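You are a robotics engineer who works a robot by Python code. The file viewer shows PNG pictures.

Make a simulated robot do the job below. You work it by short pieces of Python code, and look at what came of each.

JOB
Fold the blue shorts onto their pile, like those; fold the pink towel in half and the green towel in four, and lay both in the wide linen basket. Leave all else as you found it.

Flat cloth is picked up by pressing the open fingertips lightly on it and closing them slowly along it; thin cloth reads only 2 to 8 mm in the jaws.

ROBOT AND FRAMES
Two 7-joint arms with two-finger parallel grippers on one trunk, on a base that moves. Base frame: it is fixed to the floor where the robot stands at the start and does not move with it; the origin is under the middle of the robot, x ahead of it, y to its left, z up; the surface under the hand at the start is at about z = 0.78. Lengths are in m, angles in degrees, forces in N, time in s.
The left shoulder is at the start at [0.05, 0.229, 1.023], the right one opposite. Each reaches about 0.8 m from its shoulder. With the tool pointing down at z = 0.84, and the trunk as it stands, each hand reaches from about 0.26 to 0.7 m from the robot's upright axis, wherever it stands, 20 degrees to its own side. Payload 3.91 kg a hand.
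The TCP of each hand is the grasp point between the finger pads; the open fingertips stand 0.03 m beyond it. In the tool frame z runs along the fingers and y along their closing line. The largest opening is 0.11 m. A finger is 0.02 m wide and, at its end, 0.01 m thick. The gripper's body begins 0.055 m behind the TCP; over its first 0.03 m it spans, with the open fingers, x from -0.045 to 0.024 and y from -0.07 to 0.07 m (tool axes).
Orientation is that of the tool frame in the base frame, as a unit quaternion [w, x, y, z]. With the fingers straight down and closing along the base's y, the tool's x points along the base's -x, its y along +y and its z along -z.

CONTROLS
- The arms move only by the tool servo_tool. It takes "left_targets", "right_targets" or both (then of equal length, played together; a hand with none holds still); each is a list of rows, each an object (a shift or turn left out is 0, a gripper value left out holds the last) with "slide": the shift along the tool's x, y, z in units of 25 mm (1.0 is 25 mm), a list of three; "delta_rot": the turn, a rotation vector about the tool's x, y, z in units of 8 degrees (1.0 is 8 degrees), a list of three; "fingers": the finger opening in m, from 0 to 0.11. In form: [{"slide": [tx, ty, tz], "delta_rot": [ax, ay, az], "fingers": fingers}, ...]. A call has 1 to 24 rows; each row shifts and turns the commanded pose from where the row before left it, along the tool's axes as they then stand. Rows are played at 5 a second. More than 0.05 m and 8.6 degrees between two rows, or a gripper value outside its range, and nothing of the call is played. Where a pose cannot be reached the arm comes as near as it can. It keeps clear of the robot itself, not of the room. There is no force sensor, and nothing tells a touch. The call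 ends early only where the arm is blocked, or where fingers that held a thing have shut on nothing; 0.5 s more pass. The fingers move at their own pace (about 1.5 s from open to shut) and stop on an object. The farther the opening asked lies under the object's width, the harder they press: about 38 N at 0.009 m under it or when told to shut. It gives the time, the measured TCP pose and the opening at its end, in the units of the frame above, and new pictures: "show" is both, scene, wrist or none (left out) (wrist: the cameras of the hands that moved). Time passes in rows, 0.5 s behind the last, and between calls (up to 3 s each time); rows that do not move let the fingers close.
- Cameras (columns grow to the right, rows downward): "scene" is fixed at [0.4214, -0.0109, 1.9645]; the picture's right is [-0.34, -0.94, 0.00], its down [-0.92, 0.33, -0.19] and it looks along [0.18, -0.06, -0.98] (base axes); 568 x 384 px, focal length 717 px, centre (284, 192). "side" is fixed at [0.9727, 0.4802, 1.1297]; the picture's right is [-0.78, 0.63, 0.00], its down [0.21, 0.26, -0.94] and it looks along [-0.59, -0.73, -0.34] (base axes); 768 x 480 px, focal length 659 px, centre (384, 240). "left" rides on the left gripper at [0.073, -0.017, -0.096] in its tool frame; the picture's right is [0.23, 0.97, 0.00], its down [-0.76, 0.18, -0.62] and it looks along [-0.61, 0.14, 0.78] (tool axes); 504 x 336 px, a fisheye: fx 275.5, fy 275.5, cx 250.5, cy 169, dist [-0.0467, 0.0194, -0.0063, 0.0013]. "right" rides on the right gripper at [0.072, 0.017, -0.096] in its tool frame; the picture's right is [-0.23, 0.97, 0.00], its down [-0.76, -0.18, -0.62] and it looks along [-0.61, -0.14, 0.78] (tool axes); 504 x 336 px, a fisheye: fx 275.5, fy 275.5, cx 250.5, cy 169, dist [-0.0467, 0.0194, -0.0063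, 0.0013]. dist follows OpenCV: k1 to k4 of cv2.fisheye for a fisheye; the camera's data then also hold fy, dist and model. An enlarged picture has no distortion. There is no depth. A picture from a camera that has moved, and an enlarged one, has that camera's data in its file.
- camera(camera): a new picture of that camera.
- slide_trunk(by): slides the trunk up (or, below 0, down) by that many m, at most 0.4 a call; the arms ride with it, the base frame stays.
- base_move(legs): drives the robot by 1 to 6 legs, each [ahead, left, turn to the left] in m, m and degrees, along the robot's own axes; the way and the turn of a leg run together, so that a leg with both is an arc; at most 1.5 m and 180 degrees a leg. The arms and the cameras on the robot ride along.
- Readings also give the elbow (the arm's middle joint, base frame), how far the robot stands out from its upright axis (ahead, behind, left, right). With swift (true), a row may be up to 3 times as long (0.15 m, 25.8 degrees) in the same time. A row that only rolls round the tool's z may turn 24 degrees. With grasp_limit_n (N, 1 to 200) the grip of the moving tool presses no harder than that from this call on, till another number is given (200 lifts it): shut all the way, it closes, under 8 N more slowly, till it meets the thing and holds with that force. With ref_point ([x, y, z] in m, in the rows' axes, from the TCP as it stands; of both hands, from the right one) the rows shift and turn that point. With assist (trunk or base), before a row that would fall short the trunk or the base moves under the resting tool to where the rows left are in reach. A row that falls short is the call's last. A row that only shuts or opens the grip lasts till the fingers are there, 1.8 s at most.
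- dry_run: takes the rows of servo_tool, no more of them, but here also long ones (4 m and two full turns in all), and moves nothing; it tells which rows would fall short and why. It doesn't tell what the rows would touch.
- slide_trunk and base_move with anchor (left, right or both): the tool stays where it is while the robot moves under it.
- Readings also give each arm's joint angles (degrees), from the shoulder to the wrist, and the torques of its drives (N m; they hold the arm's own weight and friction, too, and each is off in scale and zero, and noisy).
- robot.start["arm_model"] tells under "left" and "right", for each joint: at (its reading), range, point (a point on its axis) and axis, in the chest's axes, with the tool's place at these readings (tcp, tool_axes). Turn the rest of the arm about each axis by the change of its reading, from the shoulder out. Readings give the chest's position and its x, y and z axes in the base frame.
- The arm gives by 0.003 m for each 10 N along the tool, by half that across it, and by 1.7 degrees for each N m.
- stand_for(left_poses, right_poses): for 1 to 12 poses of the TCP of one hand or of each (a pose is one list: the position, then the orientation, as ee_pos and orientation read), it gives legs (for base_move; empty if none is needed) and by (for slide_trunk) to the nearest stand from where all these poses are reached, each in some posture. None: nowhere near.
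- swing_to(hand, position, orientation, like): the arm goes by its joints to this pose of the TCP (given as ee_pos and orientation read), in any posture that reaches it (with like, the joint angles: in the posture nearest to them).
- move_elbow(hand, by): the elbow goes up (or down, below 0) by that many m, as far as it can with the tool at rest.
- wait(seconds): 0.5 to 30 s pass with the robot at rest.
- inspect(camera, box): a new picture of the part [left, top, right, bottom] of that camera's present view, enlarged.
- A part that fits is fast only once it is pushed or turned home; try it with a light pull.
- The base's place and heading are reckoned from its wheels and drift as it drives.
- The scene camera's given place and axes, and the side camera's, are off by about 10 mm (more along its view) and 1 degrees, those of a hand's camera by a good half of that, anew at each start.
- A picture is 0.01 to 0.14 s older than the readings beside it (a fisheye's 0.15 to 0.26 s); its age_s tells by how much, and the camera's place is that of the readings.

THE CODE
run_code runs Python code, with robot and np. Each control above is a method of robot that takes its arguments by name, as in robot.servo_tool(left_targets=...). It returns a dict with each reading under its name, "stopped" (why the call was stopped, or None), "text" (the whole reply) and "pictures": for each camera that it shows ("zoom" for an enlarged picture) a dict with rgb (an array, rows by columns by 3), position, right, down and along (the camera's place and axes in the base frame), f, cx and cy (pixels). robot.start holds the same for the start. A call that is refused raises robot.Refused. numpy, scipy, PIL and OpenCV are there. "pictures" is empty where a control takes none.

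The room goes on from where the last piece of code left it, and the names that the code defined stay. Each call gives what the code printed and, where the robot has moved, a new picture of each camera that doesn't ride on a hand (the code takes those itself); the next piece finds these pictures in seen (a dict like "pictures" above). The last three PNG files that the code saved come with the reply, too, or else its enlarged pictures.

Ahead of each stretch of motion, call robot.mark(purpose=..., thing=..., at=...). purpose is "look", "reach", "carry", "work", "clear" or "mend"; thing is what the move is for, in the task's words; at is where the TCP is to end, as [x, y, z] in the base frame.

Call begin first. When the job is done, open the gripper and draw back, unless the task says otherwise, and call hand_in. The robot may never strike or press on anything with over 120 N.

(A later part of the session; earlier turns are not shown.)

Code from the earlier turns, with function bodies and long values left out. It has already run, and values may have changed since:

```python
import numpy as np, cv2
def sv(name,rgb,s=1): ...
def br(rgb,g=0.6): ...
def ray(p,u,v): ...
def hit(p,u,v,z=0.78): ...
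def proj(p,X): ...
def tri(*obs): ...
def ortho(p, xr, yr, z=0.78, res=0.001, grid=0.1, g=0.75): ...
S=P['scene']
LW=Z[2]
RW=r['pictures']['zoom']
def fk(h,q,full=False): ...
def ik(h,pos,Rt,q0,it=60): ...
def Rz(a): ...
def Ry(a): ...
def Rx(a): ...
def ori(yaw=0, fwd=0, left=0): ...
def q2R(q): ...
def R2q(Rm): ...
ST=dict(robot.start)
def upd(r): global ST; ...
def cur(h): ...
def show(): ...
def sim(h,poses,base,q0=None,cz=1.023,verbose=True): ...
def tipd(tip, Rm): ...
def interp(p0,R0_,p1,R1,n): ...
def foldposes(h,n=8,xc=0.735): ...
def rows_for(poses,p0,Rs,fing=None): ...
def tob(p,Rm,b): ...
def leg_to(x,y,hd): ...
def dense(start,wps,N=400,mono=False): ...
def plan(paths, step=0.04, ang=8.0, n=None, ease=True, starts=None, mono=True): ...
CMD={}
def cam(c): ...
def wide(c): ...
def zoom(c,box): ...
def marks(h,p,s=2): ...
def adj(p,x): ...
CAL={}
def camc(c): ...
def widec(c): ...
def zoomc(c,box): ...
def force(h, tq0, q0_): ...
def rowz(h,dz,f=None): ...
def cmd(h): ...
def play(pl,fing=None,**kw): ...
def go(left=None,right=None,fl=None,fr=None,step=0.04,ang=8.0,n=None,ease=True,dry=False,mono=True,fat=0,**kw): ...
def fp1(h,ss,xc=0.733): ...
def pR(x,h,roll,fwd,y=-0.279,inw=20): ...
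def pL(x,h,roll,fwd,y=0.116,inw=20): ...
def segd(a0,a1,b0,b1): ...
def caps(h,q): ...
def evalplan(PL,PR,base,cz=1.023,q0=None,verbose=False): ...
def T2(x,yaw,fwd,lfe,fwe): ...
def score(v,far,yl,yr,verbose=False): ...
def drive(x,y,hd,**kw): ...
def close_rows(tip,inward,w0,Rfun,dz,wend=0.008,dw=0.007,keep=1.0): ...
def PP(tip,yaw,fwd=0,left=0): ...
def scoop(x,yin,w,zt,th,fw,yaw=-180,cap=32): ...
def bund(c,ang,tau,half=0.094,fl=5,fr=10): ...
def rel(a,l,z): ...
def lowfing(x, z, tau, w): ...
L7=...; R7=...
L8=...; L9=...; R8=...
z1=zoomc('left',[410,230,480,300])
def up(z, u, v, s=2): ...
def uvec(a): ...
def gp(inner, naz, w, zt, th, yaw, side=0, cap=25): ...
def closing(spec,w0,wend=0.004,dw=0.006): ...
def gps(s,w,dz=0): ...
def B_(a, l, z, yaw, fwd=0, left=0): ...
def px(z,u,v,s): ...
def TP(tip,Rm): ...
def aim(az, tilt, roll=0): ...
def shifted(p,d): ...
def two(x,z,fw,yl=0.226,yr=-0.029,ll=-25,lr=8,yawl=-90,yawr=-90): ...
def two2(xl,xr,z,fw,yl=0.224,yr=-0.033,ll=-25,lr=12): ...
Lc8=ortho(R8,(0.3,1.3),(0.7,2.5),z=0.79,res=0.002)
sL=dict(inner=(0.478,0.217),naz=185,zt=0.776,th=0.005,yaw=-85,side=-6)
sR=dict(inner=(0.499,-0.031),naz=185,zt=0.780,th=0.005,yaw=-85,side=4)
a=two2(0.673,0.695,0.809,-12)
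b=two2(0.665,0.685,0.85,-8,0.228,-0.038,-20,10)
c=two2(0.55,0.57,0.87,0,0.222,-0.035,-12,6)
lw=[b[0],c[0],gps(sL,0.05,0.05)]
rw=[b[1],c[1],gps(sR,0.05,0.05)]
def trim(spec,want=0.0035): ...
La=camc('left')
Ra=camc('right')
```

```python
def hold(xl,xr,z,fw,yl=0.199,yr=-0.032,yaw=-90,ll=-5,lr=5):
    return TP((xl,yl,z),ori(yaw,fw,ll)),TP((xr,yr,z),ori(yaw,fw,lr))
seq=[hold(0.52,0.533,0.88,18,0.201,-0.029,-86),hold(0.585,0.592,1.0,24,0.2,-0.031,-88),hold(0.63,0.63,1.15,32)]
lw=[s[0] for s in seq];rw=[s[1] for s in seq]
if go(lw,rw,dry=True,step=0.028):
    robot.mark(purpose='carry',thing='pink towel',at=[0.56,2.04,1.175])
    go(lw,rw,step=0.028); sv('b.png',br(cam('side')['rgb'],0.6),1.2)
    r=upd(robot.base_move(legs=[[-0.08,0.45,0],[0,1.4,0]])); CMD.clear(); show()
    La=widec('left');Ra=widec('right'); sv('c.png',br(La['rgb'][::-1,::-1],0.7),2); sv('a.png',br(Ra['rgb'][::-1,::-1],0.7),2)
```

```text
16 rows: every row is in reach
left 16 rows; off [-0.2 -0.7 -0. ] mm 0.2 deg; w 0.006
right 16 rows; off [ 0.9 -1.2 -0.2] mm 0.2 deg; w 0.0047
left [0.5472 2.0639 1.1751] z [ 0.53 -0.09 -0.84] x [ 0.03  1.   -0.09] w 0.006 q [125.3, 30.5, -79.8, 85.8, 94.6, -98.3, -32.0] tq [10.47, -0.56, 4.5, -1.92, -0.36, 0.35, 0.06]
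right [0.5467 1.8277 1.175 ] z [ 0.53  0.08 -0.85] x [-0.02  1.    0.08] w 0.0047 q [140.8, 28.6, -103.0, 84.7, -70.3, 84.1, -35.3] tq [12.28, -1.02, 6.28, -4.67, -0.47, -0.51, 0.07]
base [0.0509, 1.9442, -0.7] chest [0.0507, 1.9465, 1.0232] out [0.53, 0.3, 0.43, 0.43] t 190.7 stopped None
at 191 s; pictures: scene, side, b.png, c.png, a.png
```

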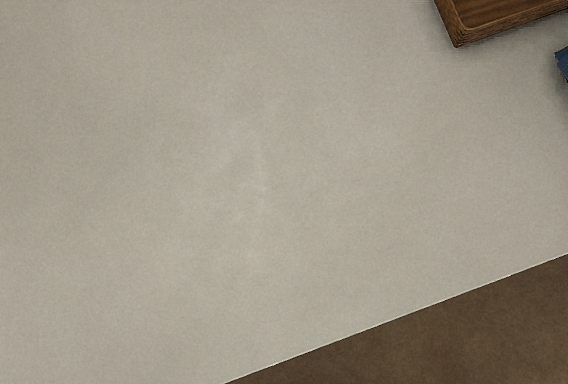

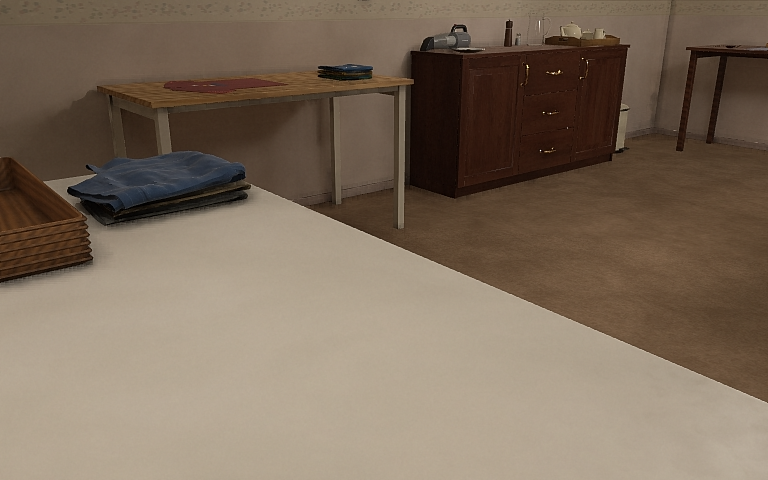

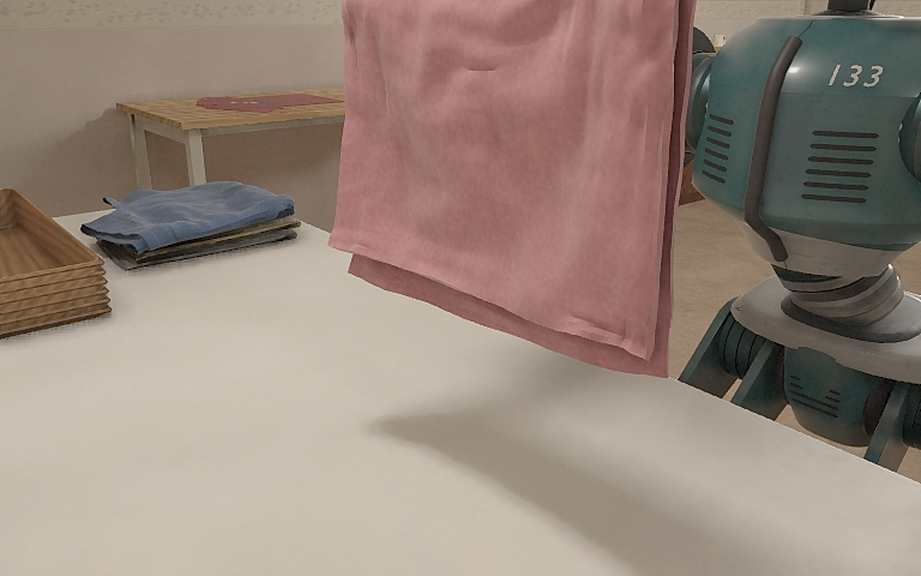

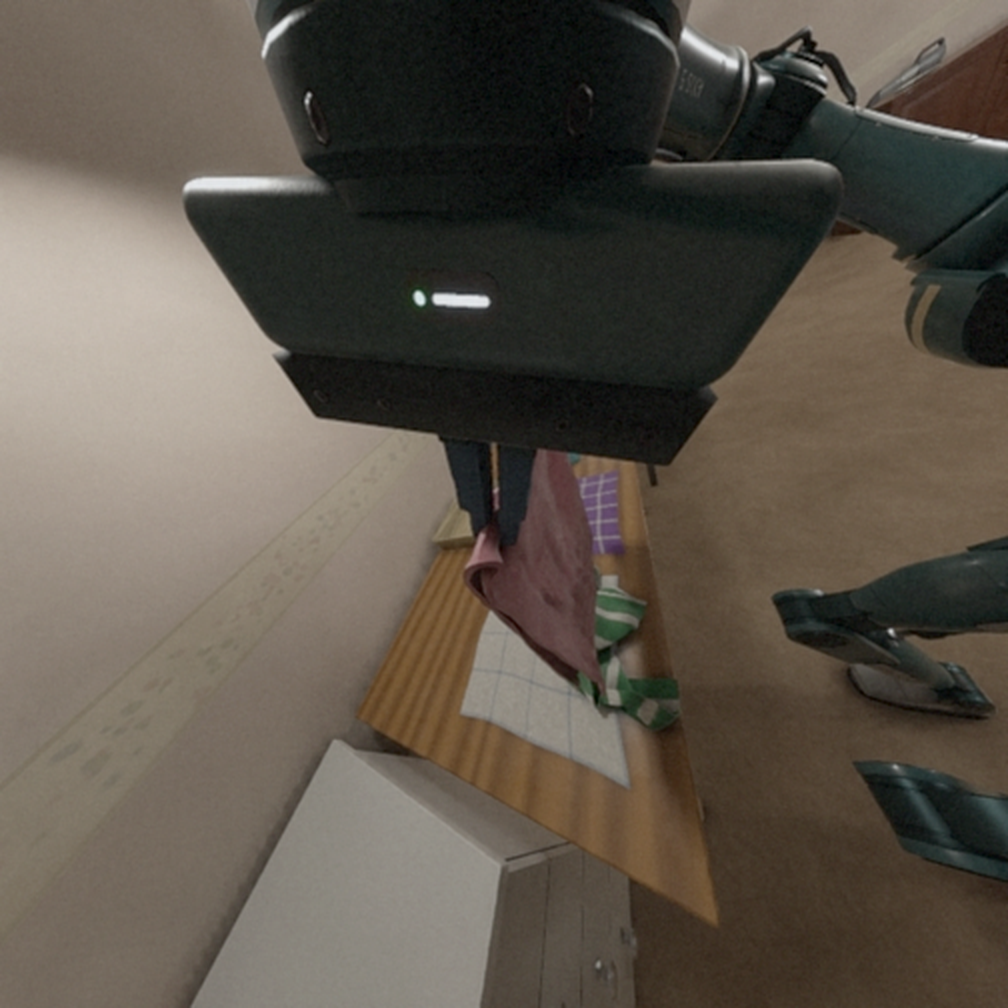

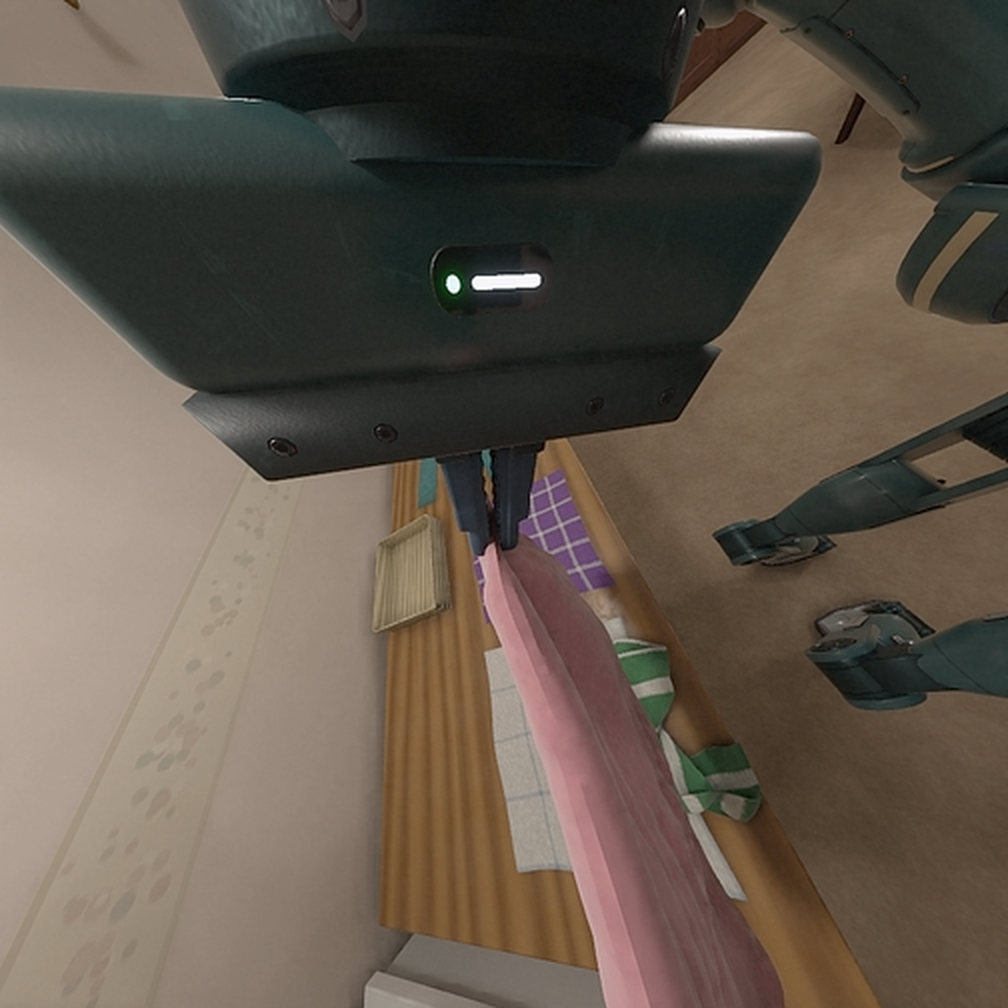

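```python
print('white cloth corner far-left',tri(up(La,460,715),up(Ra,518,872)))
print('white cloth corner near-left',tri(up(La,629,788),up(Ra,746,899)))
print('table corner',tri(up(La,356,716),up(Ra,380,926)))
print('lilac',tri(up(La,623,553),up(Ra,613,585)))
print('basket rim',tri(up(La,432,543),up(Ra,373,629)))
rz=zoomc('right',[290,20,400,160]); sv('b.png',br(rz['rgb'][::-1,::-1],0.6),2)
sv('a.png',np.vstack([ortho(La,(0.4,1.2),(1.0,2.7),z=0.765,res=0.0015),ortho(Ra,(0.4,1.2),(1.0,2.7),z=0.765,res=0.0015)]))
```

```text
white cloth corner far-left (array([0.8581, 2.1509, 0.7646]), array([0.001, 0.001]))
white cloth corner near-left (array([0.5671, 2.1631, 0.7718]), array([0.0022, 0.0022]))
table corner (array([1.1723, 2.2134, 0.7597]), array([0.0004, 0.0004]))
lilac (array([0.5418, 1.8267, 0.7721]), array([0.0025, 0.0025]))
basket rim (array([1.1962, 1.7174, 0.786 ]), array([0.0018, 0.0018]))
at 191 s; pictures: b.png, a.png
```

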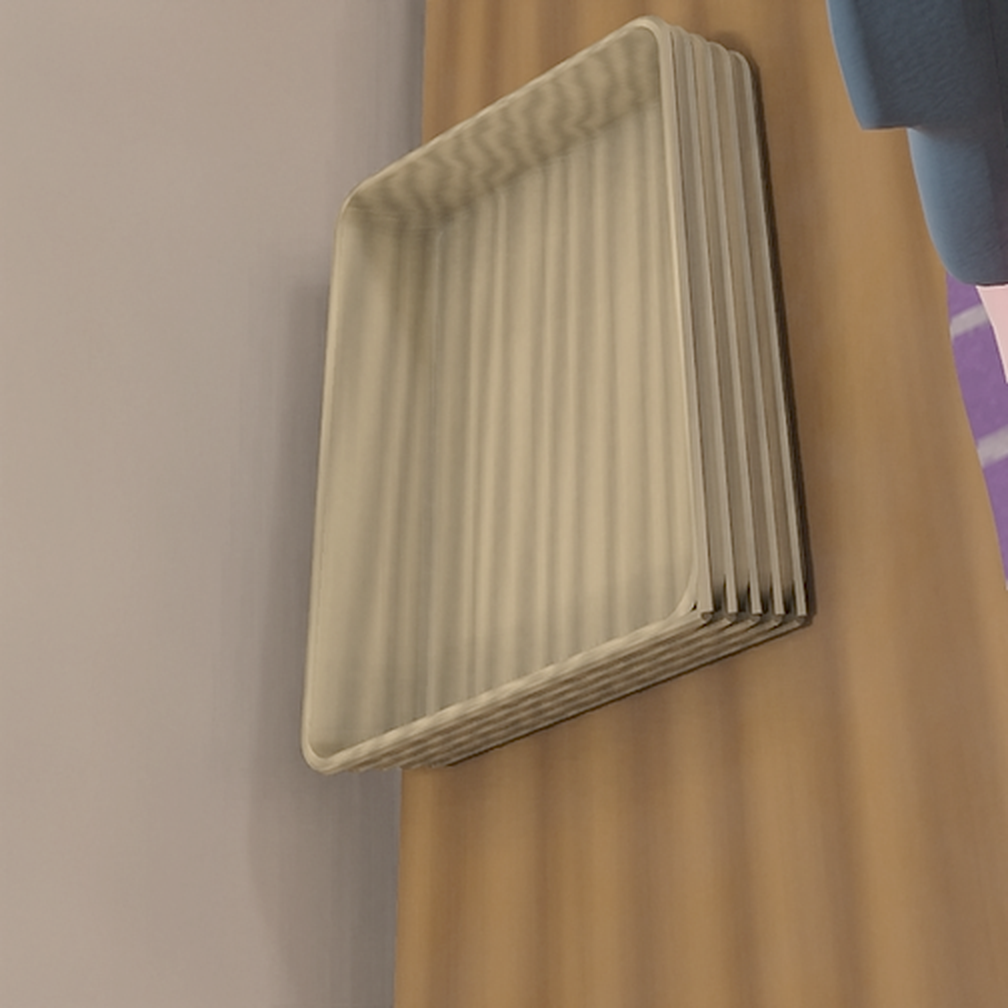

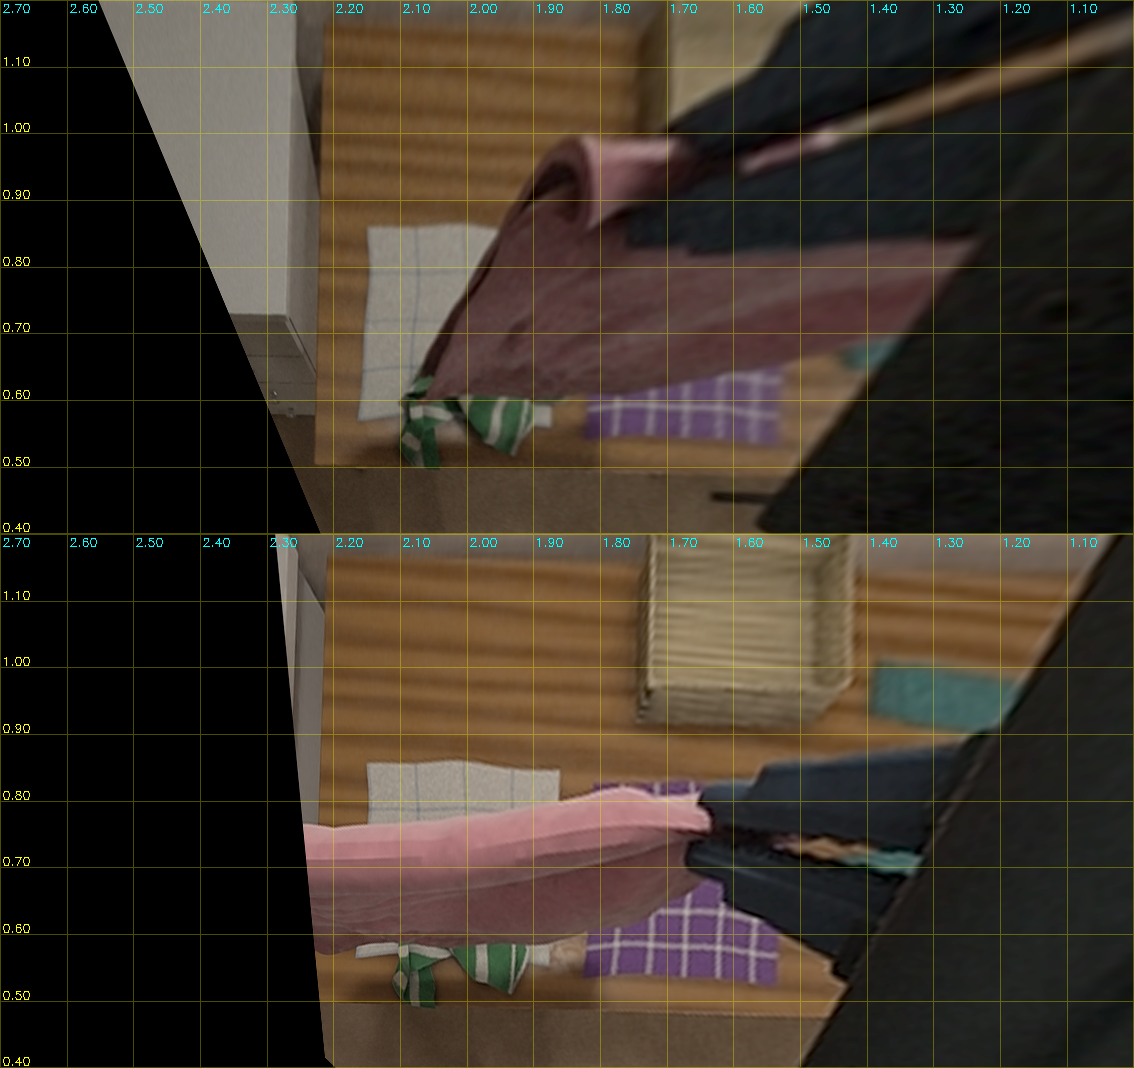

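```python
# stills from the stand at the pile (L7, R7), shown 1.4x, turned
print('rim near-left',tri(up(L7,108,535,1.4),(shifted(S,[-0.016,-0.025,0]),452,30)))
zs=zoom('scene',[420,0,568,100]); sv('b.png',br(zs['rgb'],0.6),1.5)
sv('a.png',np.hstack([ortho(L7,(0.65,1.2),(-1.08,-0.38),z=0.855,res=0.001,grid=0.05,g=0.6),ortho(R7,(0.65,1.2),(-1.08,-0.38),z=0.855,res=0.001,grid=0.05,g=0.6)]))
zd=zoom('side',[0,140,128,290]); sv('c.png',br(zd['rgb'],0.6),1.5)
```

```text
rim near-left (array([ 0.7726, -0.4625,  0.8317]), array([0.0086, 0.0086]))
at 191 s; pictures: b.png, a.png, c.png
```

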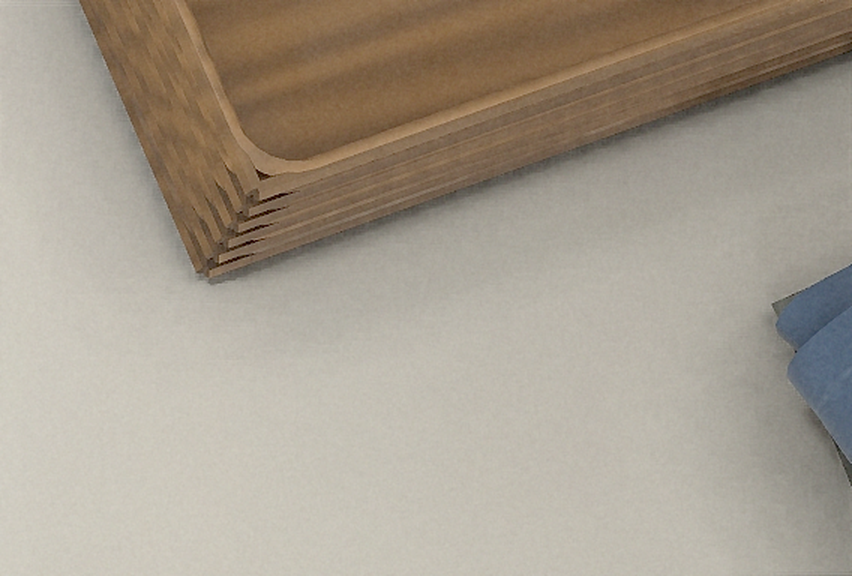

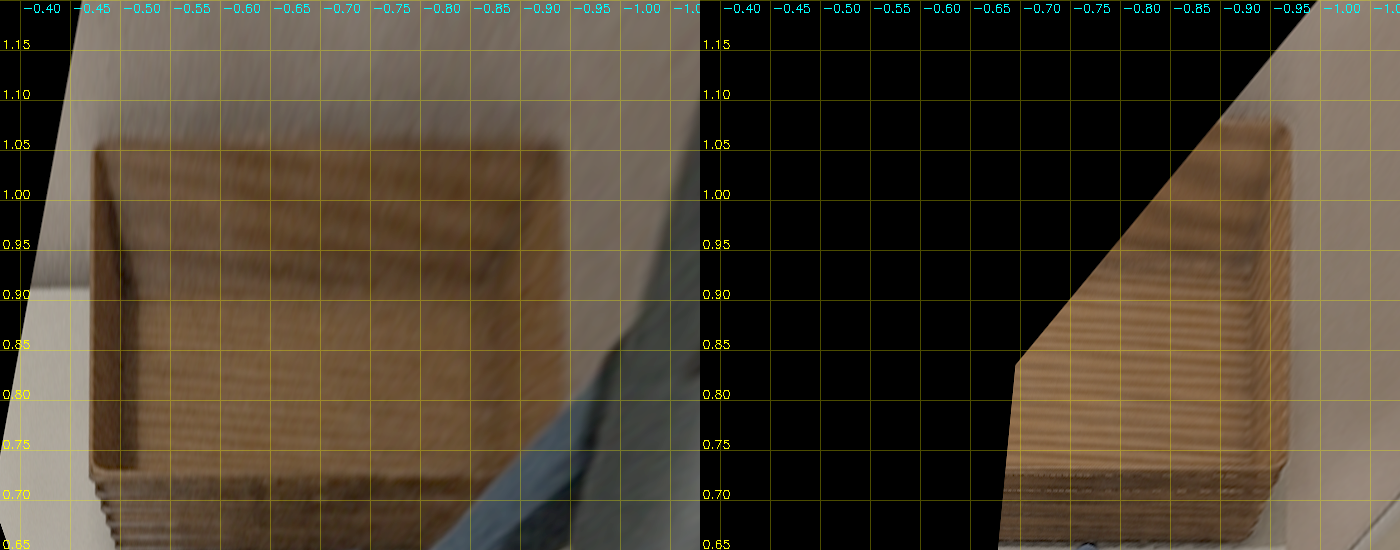

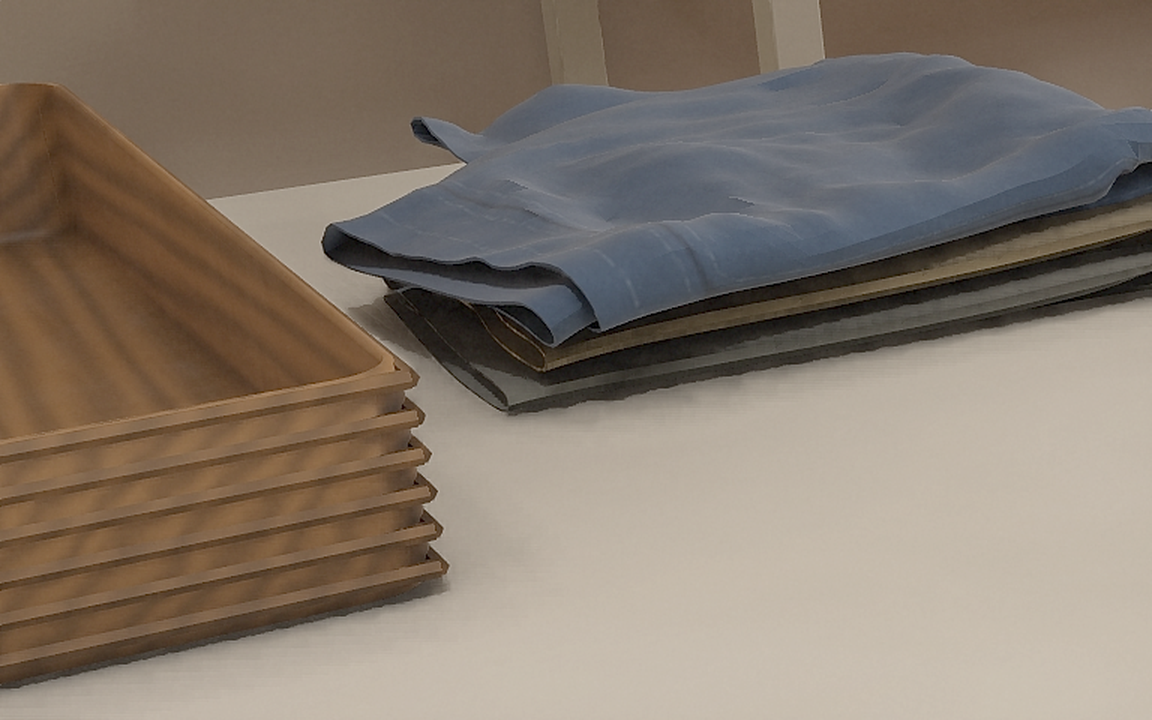

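```python
RWc=adj(RW,CAL['right'])
print('right leg foot',hit(*up(RWc,665,603),0.0).round(3),'left leg foot',hit(*up(RWc,198,730),0.0).round(3))
print('knee from start pictures',tri(up(RWc,475,740),up(adj(LW,CAL['left']),465,880)))
for z in(0.35,0.4,0.45,0.5): print(z,'knee r',hit(*up(RWc,475,738),z).round(3),'knee l',hit(*up(RWc,330,785),z).round(3), 'L7',hit(*up(L7,457,405,1.4),z).round(3),hit(*up(L7,477,515,1.4),z).round(3))
print(tri(up(L7,457,405,1.4),up(R7,1145-705.6,410,1.4)),tri(up(L7,477,515,1.4),up(R7,1205-705.6,515,1.4)))
gz=zoomc('left',[110,0,260,110]); sv('a.png',br(gz['rgb'][::-1,::-1],0.6),1.6)
gz2=zoomc('right',[30,0,220,60]); sv('b.png',br(gz2['rgb'][::-1,::-1],0.6),1.6)
```

```text
right leg foot [ 0.398 -0.972  0.   ] left leg foot [0.399 0.755 0.   ]
knee from start pictures (array([ 0.1164,  0.0217, -0.0377]), array([0.14, 0.14]))
0.35 knee r [ 0.208 -0.152  0.35 ] knee l [0.208 0.134 0.35 ] L7 [ 0.169 -0.912  0.35 ] [ 0.164 -0.585  0.35 ]
0.4 knee r [ 0.213 -0.157  0.4  ] knee l [0.213 0.109 0.4  ] L7 [ 0.182 -0.891  0.4  ] [ 0.177 -0.586  0.4  ]
0.45 knee r [ 0.217 -0.163  0.45 ] knee l [0.217 0.083 0.45 ] L7 [ 0.196 -0.87   0.45 ] [ 0.191 -0.587  0.45 ]
0.5 knee r [ 0.222 -0.168  0.5  ] knee l [0.222 0.057 0.5  ] L7 [ 0.209 -0.849  0.5  ] [ 0.204 -0.588  0.5  ]
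(array([ 0.1723, -0.9107,  0.3525]), array([0.0023, 0.0023])) (array([ 0.1484, -0.5838,  0.2967]), array([0.0006, 0.0006]))
at 191 s; pictures: a.png, b.png
```

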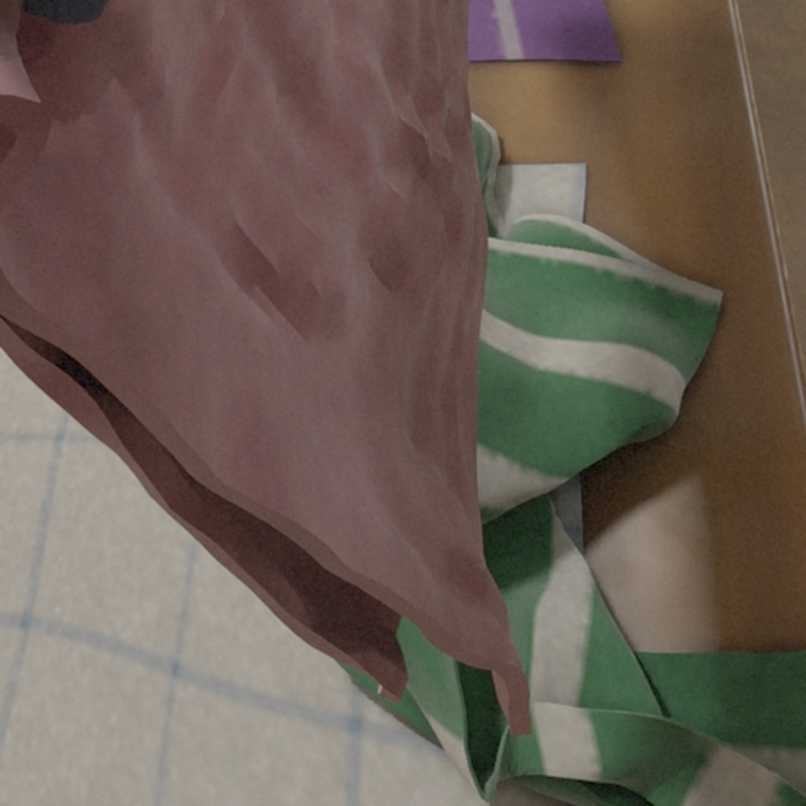

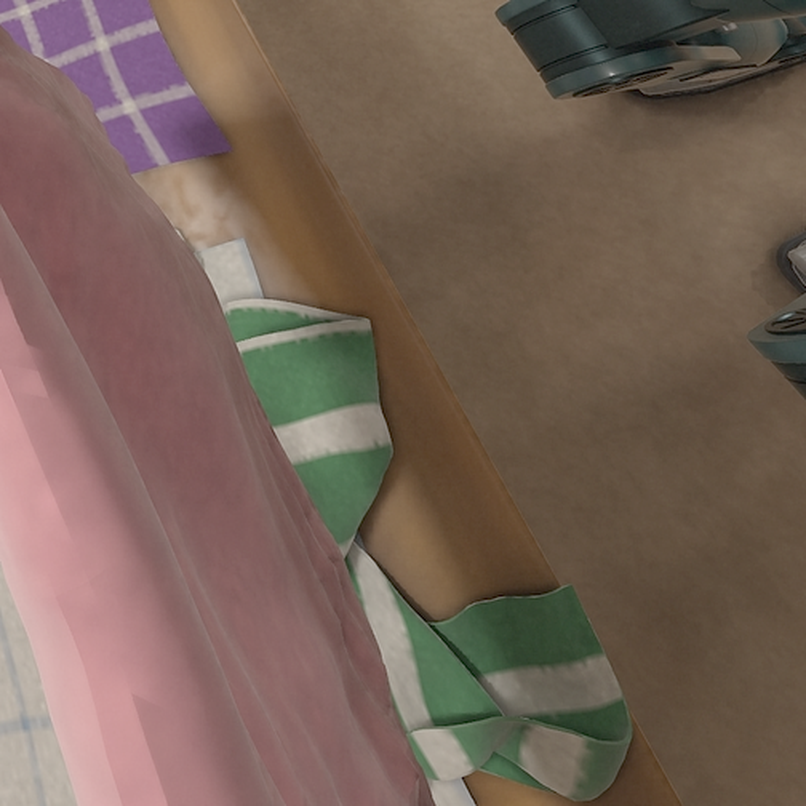

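```python
robot.mark(purpose='mend',thing='pink towel',at=[0.56,-0.58,1.175])
lg=leg_to(0.06,-0.69,0); print(lg)
r=upd(robot.base_move(legs=[[lg[0]/2,lg[1]/2,lg[2]/2]]*2)); CMD.clear(); show()
La=widec('left');Ra=widec('right')
sv('c.png',br(np.hstack([La['rgb'][::-1,::-1],Ra['rgb'][::-1,::-1]]),0.6),1.4)
sv('a.png',np.hstack([ortho(La,(0.3,1.2),(-1.08,-0.38),z=0.845,res=0.0011,grid=0.05,g=0.6),ortho(Ra,(0.3,1.2),(-1.08,-0.38),z=0.845,res=0.0011,grid=0.05,g=0.6)]))
sv('b.png',br(zoom('side',[0,0,400,290])['rgb'],0.6),1.5)
```

```text
[0.025191298913574554, -2.634111645567519, 0.6999999999999886]
left [ 0.5332 -0.638   1.1749] z [ 0.52 -0.11 -0.85] x [ 0.06  0.99 -0.09] w 0.0045 q [125.2, 30.5, -79.8, 85.7, 94.7, -98.3, -31.9] tq [10.53, -0.38, 4.62, -1.89, -0.39, 0.44, -0.05]
right [ 0.5234 -0.874   1.175 ] z [ 0.53  0.06 -0.85] x [0.02 1.   0.08] w 0.0047 q [140.8, 28.6, -103.0, 84.7, -70.3, 84.1, -35.3] tq [12.49, -1.63, 6.17, -4.73, -0.51, -0.31, 0.13]
base [0.0315, -0.7348, -2.8] chest [0.0326, -0.736, 1.023] out [0.53, 0.3, 0.43, 0.43] t 214.0 stopped None
at 214 s; pictures: scene, side, c.png, a.png, b.png
```

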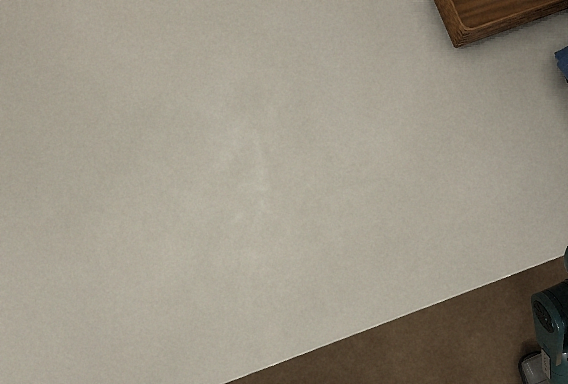

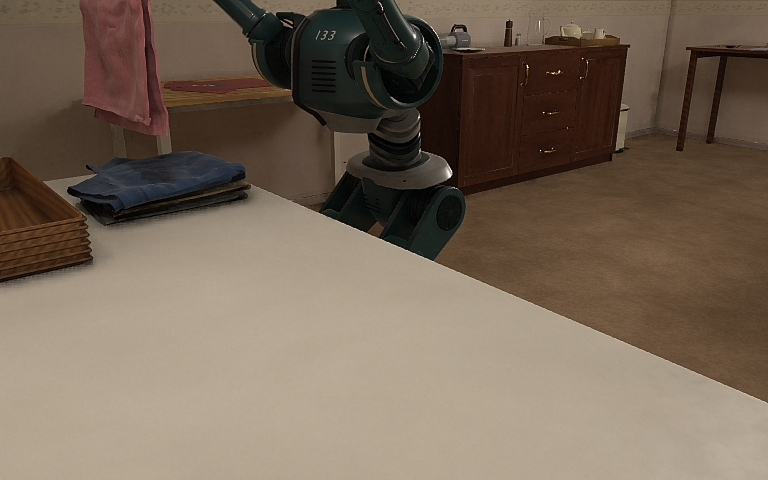

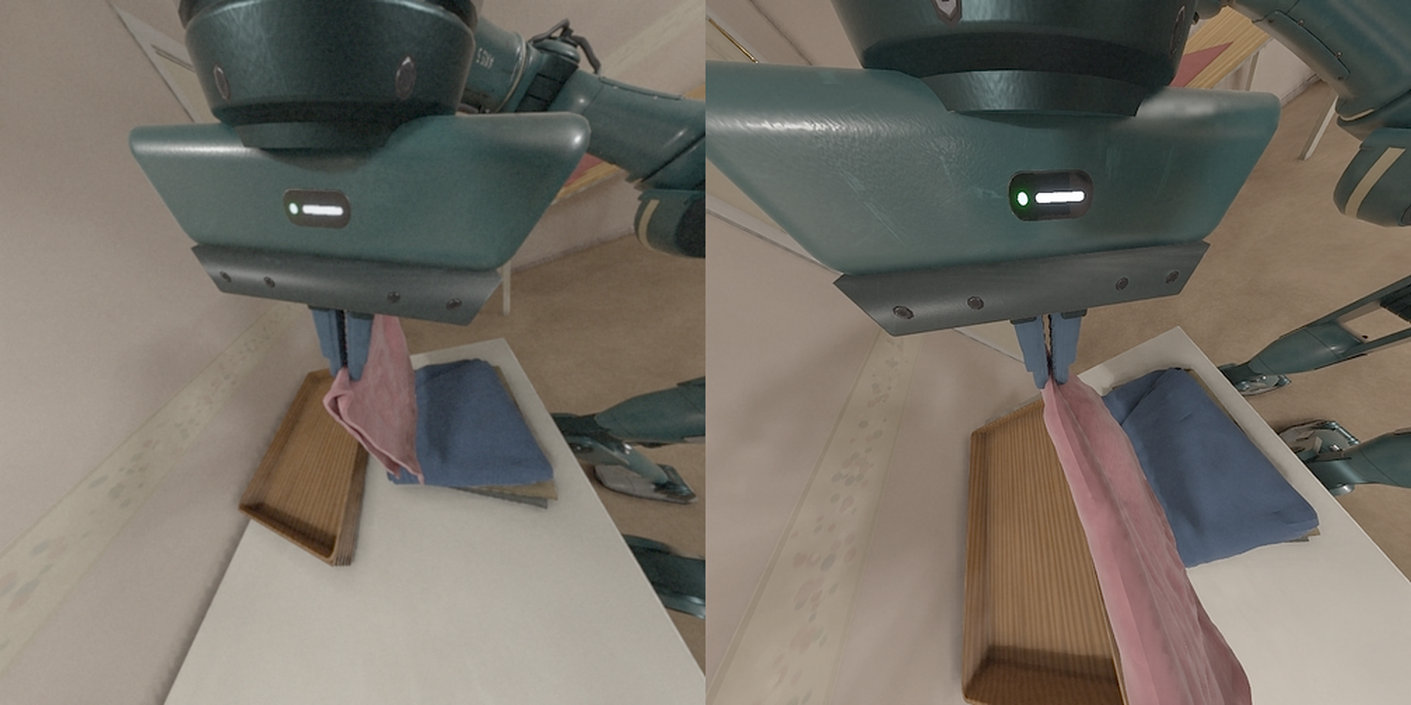

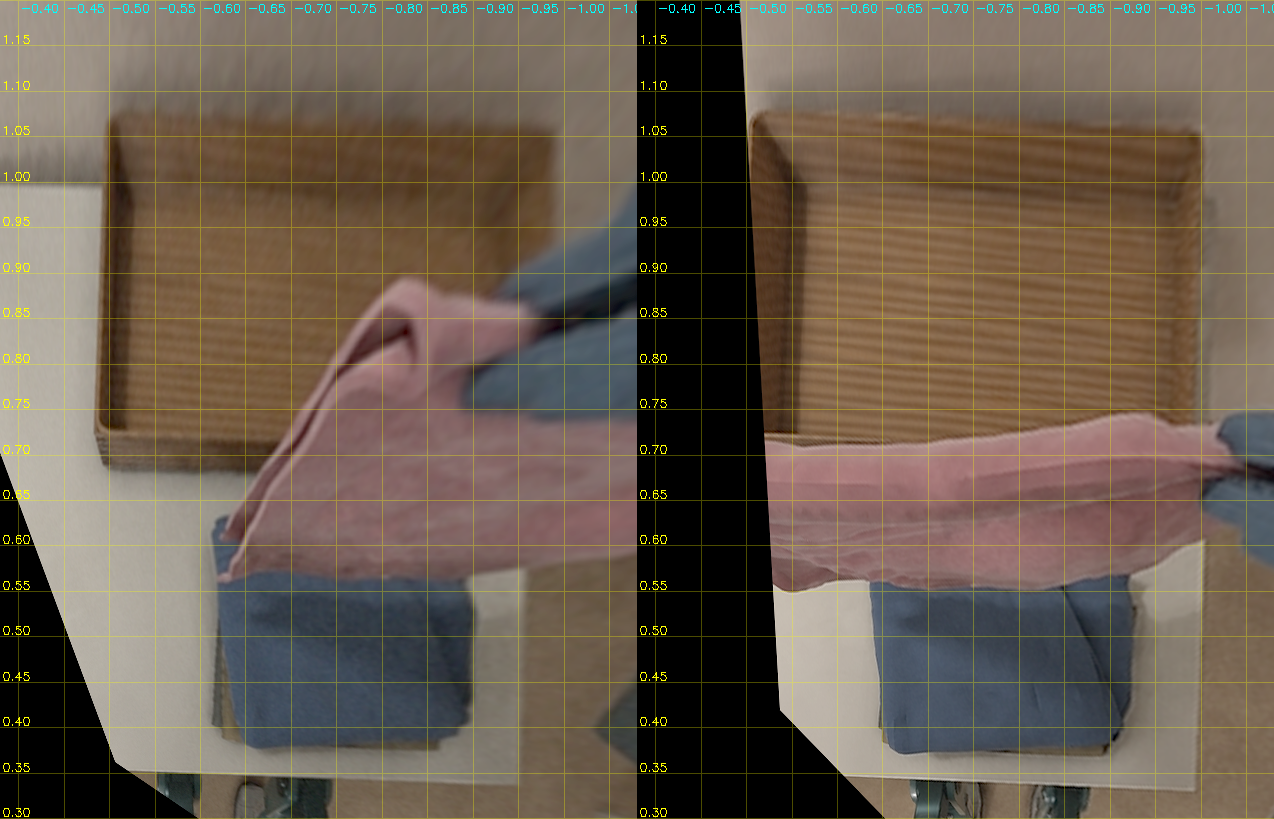

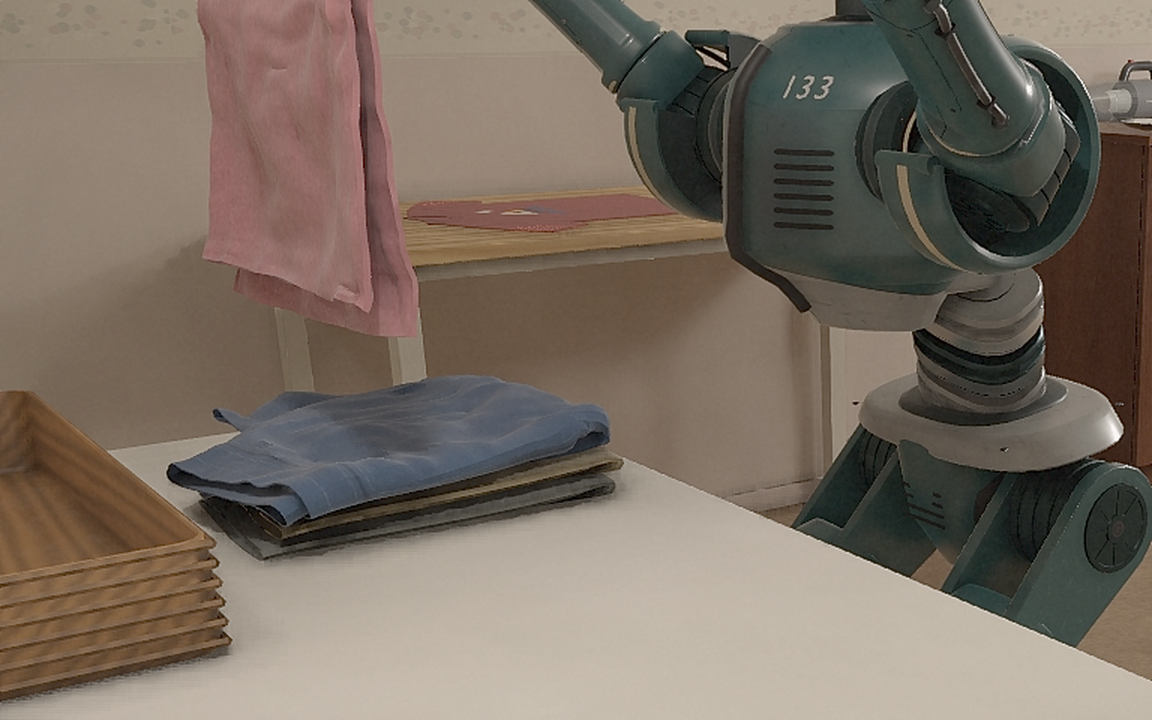

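```python
print('far-left rim',tri(up(La,240,508,1.4),up(Ra,964-705.6,697,1.4)))
print('table corner',tri(up(La,502,338,1.4),up(Ra,1178-705.6,326,1.4)))
for z in(0.835,0.845): print(z,'L near-left',hit(*up(La,333,565,1.4),z).round(3),'L far-left',hit(*up(La,240,508,1.4),z).round(3),'L far-right',hit(*up(La,309,371,1.4),z).round(3),'R far-right',hit(*up(Ra,973-705.6,432,1.4),z).round(3),'R far-left',hit(*up(Ra,964-705.6,697,1.4),z).round(3))
print('edge',hit(*up(La,502,338,1.4),0.78).round(3),hit(*up(La,700,655,1.4),0.78).round(3),hit(*up(Ra,1178-705.6,326,1.4),0.78).round(3),hit(*up(Ra,1410-705.6,570,1.4),0.78).round(3))
def pair(x,y,z,fw,ang=-2,half=0.1155,ll=-12,lr=5):
    out=[]
    for sg,lf in((1,ll),(-1,lr)):
        out.append(TP(np.array([x,y,z])+Rz(ang)@np.array([0,sg*half,0]),Rz(ang)@ori(-90,fw,lf)))
    return out
yb=-0.808
def drape(dx=0): return [pair(0.92+dx,yb,1.11,58,ll=-18),pair(0.995+dx,yb,1.045,68,ll=-22),pair(0.985+dx,yb,1.016,66,ll=-22),pair(0.948+dx,yb,0.998,58,ll=-18),pair(0.87+dx,yb,0.92,42),pair(0.80+dx,yb,0.848,26,ll=-8),pair(0.778+dx,yb,0.818,20,ll=-5)]
seq=drape()
print(evalplan([s[0] for s in seq],[s[1] for s in seq],(0.18,-0.755,-2),cz=1.10,verbose=True))
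```

```text
far-left rim (array([ 1.0876, -0.4997,  0.8309]), array([0.002, 0.002]))
table corner (array([ 0.3121, -1.0232,  0.7753]), array([0.0054, 0.0054]))
0.835 L near-left [ 0.73  -0.484  0.835] L far-left [ 1.078 -0.501  0.835] L far-right [ 1.078 -1.014  0.835] R far-right [ 1.061 -1.006  0.835] R far-left [ 1.085 -0.501  0.835]
0.845 L near-left [ 0.724 -0.485  0.845] L far-left [ 1.063 -0.502  0.845] L far-right [ 1.063 -1.003  0.845] R far-right [ 1.048 -1.002  0.845] R far-left [ 1.071 -0.508  0.845]
edge [ 0.319 -1.016  0.78 ] [ 0.328 -0.528  0.78 ] [ 0.308 -1.022  0.78 ] [ 0.316 -0.586  0.78 ]
left [ 0.899 -0.684  1.125] [ 98.  24. -81.  68.  61. -51. -37.] 0.0 0.0
right [ 0.891 -0.925  1.126] [ 111.   25. -103.   69. -113.   50.  -33.] 0.0 0.0
left [ 0.972 -0.683  1.055] [ 88.  16. -81.  48.  53. -27. -40.] 0.0 0.0
right [ 0.963 -0.925  1.056] [  99.   17. -104.   51. -130.   33.  -25.] 0.0 0.0
left [ 0.963 -0.683  1.026] [ 85.  18. -80.  52.  50. -28. -38.] 0.0 0.0
right [ 0.954 -0.925  1.028] [  96.   19. -103.   55. -133.   34.  -23.] 0.0 0.0
left [ 0.927 -0.684  1.013] [ 85.  21. -80.  62.  51. -41. -37.] 0.0 0.0
right [ 0.919 -0.925  1.014] [  98.   23. -102.   64. -126.   42.  -27.] 0.0 0.0
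left [ 0.854 -0.686  0.942] [ 82.  25. -82.  76.  55. -58. -33.] 0.0 0.0
right [ 0.846 -0.925  0.942] [  95.   30. -102.   78. -117.   53.  -29.] 0.0 0.0
left [ 0.791 -0.688  0.875] [ 79.  26. -83.  80.  63. -69. -33.] 0.0 0.0
right [ 0.783 -0.925  0.875] [  90.   33. -101.   83. -107.   60.  -33.] 0.0 0.0
left [ 0.772 -0.69   0.846] [ 77.  24. -85.  79.  65. -73. -33.] 0.0 0.0
right [ 0.764 -0.926  0.846] [  87.   33.  -99.   83. -105.   63.  -35.] 0.0 0.0
(np.float64(0.0), np.float64(0.095), np.float64(0.259), 31)
at 214 s; pictures: none, as the robot has not moved
```

```python
robot.mark(purpose='carry',thing='pink towel',at=[0.9,-0.715,1.125])
r=upd(robot.slide_trunk(by=0.075,anchor='both')); CMD.clear()
drive(0.138,-0.765,-1.5); show()
yb=-0.833
seq=drape()
print(evalplan([s[0] for s in seq],[s[1] for s in seq],ST['robot x, y, heading'],cz=ST['chest position'][2]))
lw=[s[0] for s in seq];rw=[s[1] for s in seq]
if go(lw,rw,dry=True,step=0.025):
    go(lw[:1],rw[:1],step=0.028)
    La=widec('left');Ra=widec('right')
    sv('c.png',br(np.hstack([La['rgb'][::-1,::-1],Ra['rgb'][::-1,::-1]]),0.6),1.4)
    sv('a.png',np.hstack([ortho(La,(0.6,1.2),(-1.08,-0.38),z=0.833,res=0.0011,grid=0.05,g=0.6),ortho(Ra,(0.6,1.2),(-1.08,-0.38),z=0.833,res=0.0011,grid=0.05,g=0.6)]))
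```

```text
STOPPED clock: 220.6
left_ee_pos: [0.606, -0.6515, 1.1747]
left_orientation: [0.226, 0.687, 0.672, 0.159]
left_width: 0.0045
left_joint angles: [118.9, 35.6, -82.6, 98.4, 90.6, -91.9, -25.4]
left_joint torques: [10.66, -0.72, 4.87, -2.14, -0.48, 0.28, 0.0]
left_elbow: [0.399, -0.3739, 1.2269]
right_ee_pos: [0.6006, -0.887, 1.1747]
right_orientation: [0.168, 0.689, 0.669, 0.222]
right_width: 0.0047
right_joint angles: [136.9, 32.8, -106.5, 97.5, -76.2, 76.3, -27.4]
right_joint torques: [12.51, -1.57, 6.5, -4.46, -0.55, -0.37, 0.08]
right_elbow: [0.3339, -1.1472, 1.292]
trunk travel left (down, up): [-0.318, 0.185]
robot x, y, heading: [0.1066, -0.7623, -1.8]
stands out: [0.53, 0.3, 0.46, 0.45]
chest position: [0.1075, -0.7584, 1.0976]
chest axes: [[0.9995, -0.032, -0.0001], [0.032, 0.9995, 0.0], [0.0001, 0.0, 1.0]]
stopped in leg 1: the robot was blocked (the scanner: something stands in the base's way); the commanded pose is now the measured one
left [ 0.606  -0.6515  1.1747] z [ 0.52 -0.1  -0.85] x [ 0.05  1.   -0.09] w 0.0045 q [118.9, 35.6, -82.6, 98.4, 90.6, -91.9, -25.4] tq [10.66, -0.72, 4.87, -2.14, -0.48, 0.28, 0.0]
right [ 0.6006 -0.887   1.1747] z [ 0.53  0.07 -0.84] x [0.01 1.   0.08] w 0.0047 q [136.9, 32.8, -106.5, 97.5, -76.2, 76.3, -27.4] tq [12.51, -1.57, 6.5, -4.46, -0.55, -0.37, 0.08]
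base [0.1066, -0.7623, -1.8] chest [0.1075, -0.7584, 1.0976] out [0.53, 0.3, 0.46, 0.45] t 220.6 stopped stopped in leg 1: the robot was blocked (the scanner: something stands in the base's way); the commanded pose is now the measured one
(np.float64(0.051), np.float64(0.09), np.float64(0.214), 9)
30 rows: left hand would fall short: row 7, 8, 9, 10 (row 7: the arm is stretched; short by 0.017 m and 2.0 degrees; another posture of the arm reaches the last pose; with assist the robot looks for a place from which the rows are in reach)
right hand would fall short: row 8, 9, 10 (row 8: the arm is stretched; short by 0.049 m and 4.0 degrees; another posture of the arm reaches the last pose; with assist the robot looks for a place from which the rows are in reach)
at 221 s; pictures: scene, side
```

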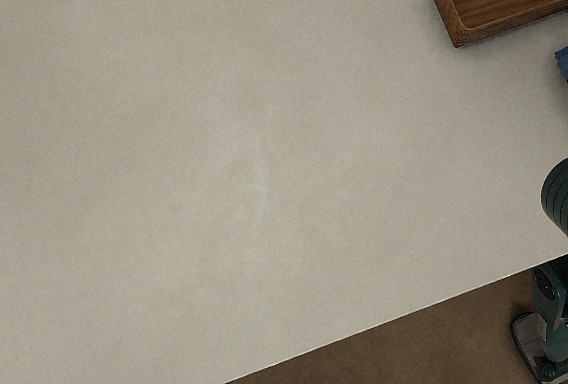

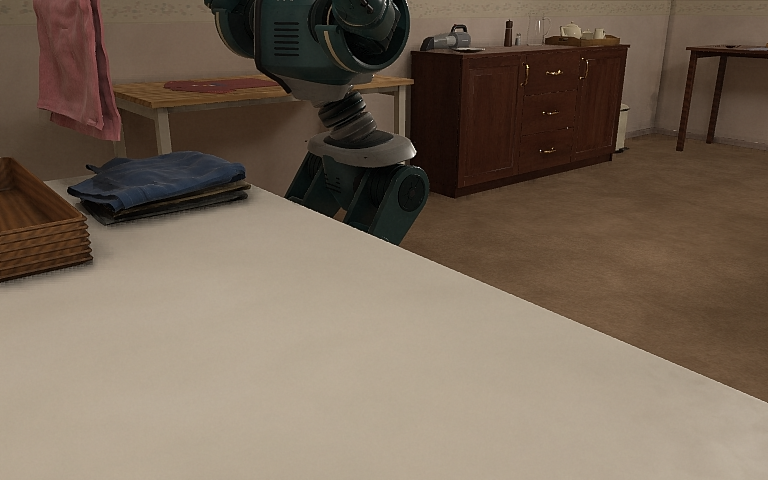

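```python
robot.mark(purpose='carry',thing='pink towel',at=[0.9,-0.55,1.125])
drive(0.142,-0.625,-1.5); show()
yb=-0.664
def drape(dx=0): return [pair(0.91+dx,yb,1.11,60,ll=-16,lr=8),pair(0.99+dx,yb,1.045,72,ll=-18,lr=10),pair(0.982+dx,yb,1.016,70,ll=-18,lr=10),pair(0.946+dx,yb,0.998,60,ll=-16,lr=8),pair(0.87+dx,yb,0.92,42),pair(0.805+dx,yb,0.848,27,ll=-6),pair(0.783+dx,yb,0.818,21,ll=-3)]
seq=drape()
print(evalplan([s[0] for s in seq],[s[1] for s in seq],ST['robot x, y, heading'],cz=ST['chest position'][2]))
lw=[s[0] for s in seq];rw=[s[1] for s in seq]
ok=go(lw,rw,dry=True,step=0.025)
if ok:
    go(lw[:1],rw[:1],step=0.028)
    La=widec('left');Ra=widec('right')
    sv('c.png',br(np.hstack([La['rgb'][::-1,::-1],Ra['rgb'][::-1,::-1]]),0.6),1.4)
    sv('a.png',np.hstack([ortho(La,(0.6,1.2),(-1.08,-0.38),z=0.833,res=0.0011,grid=0.05,g=0.6),ortho(Ra,(0.6,1.2),(-1.08,-0.38),z=0.833,res=0.0011,grid=0.05,g=0.6)]))
```

```text
left [ 0.6431 -0.5122  1.1747] z [ 0.52 -0.09 -0.85] x [ 0.04  1.   -0.08] w 0.0045 q [118.9, 35.6, -82.6, 98.4, 90.6, -91.9, -25.4] tq [11.2, -0.97, 5.05, -1.99, -0.49, 0.22, 0.04]
right [ 0.6382 -0.7476  1.1748] z [ 0.53  0.07 -0.84] x [0.   1.   0.08] w 0.0047 q [136.9, 32.8, -106.5, 97.5, -76.2, 76.3, -27.4] tq [12.36, -1.22, 6.62, -4.53, -0.52, -0.38, 0.07]
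base [0.1464, -0.6175, -1.6] chest [0.1444, -0.6203, 1.0977] out [0.53, 0.3, 0.46, 0.45] t 223.2 stopped None
(np.float64(0.0), np.float64(0.09), np.float64(0.243), 31)
28 rows: every row is in reach
left 11 rows; off [-1.1  0.4 -0.3] mm 0.2 deg; w 0.0045
right 11 rows; off [-0.7  0.7 -0.3] mm 0.2 deg; w 0.0045
at 228 s; pictures: scene, side, c.png, a.png
```

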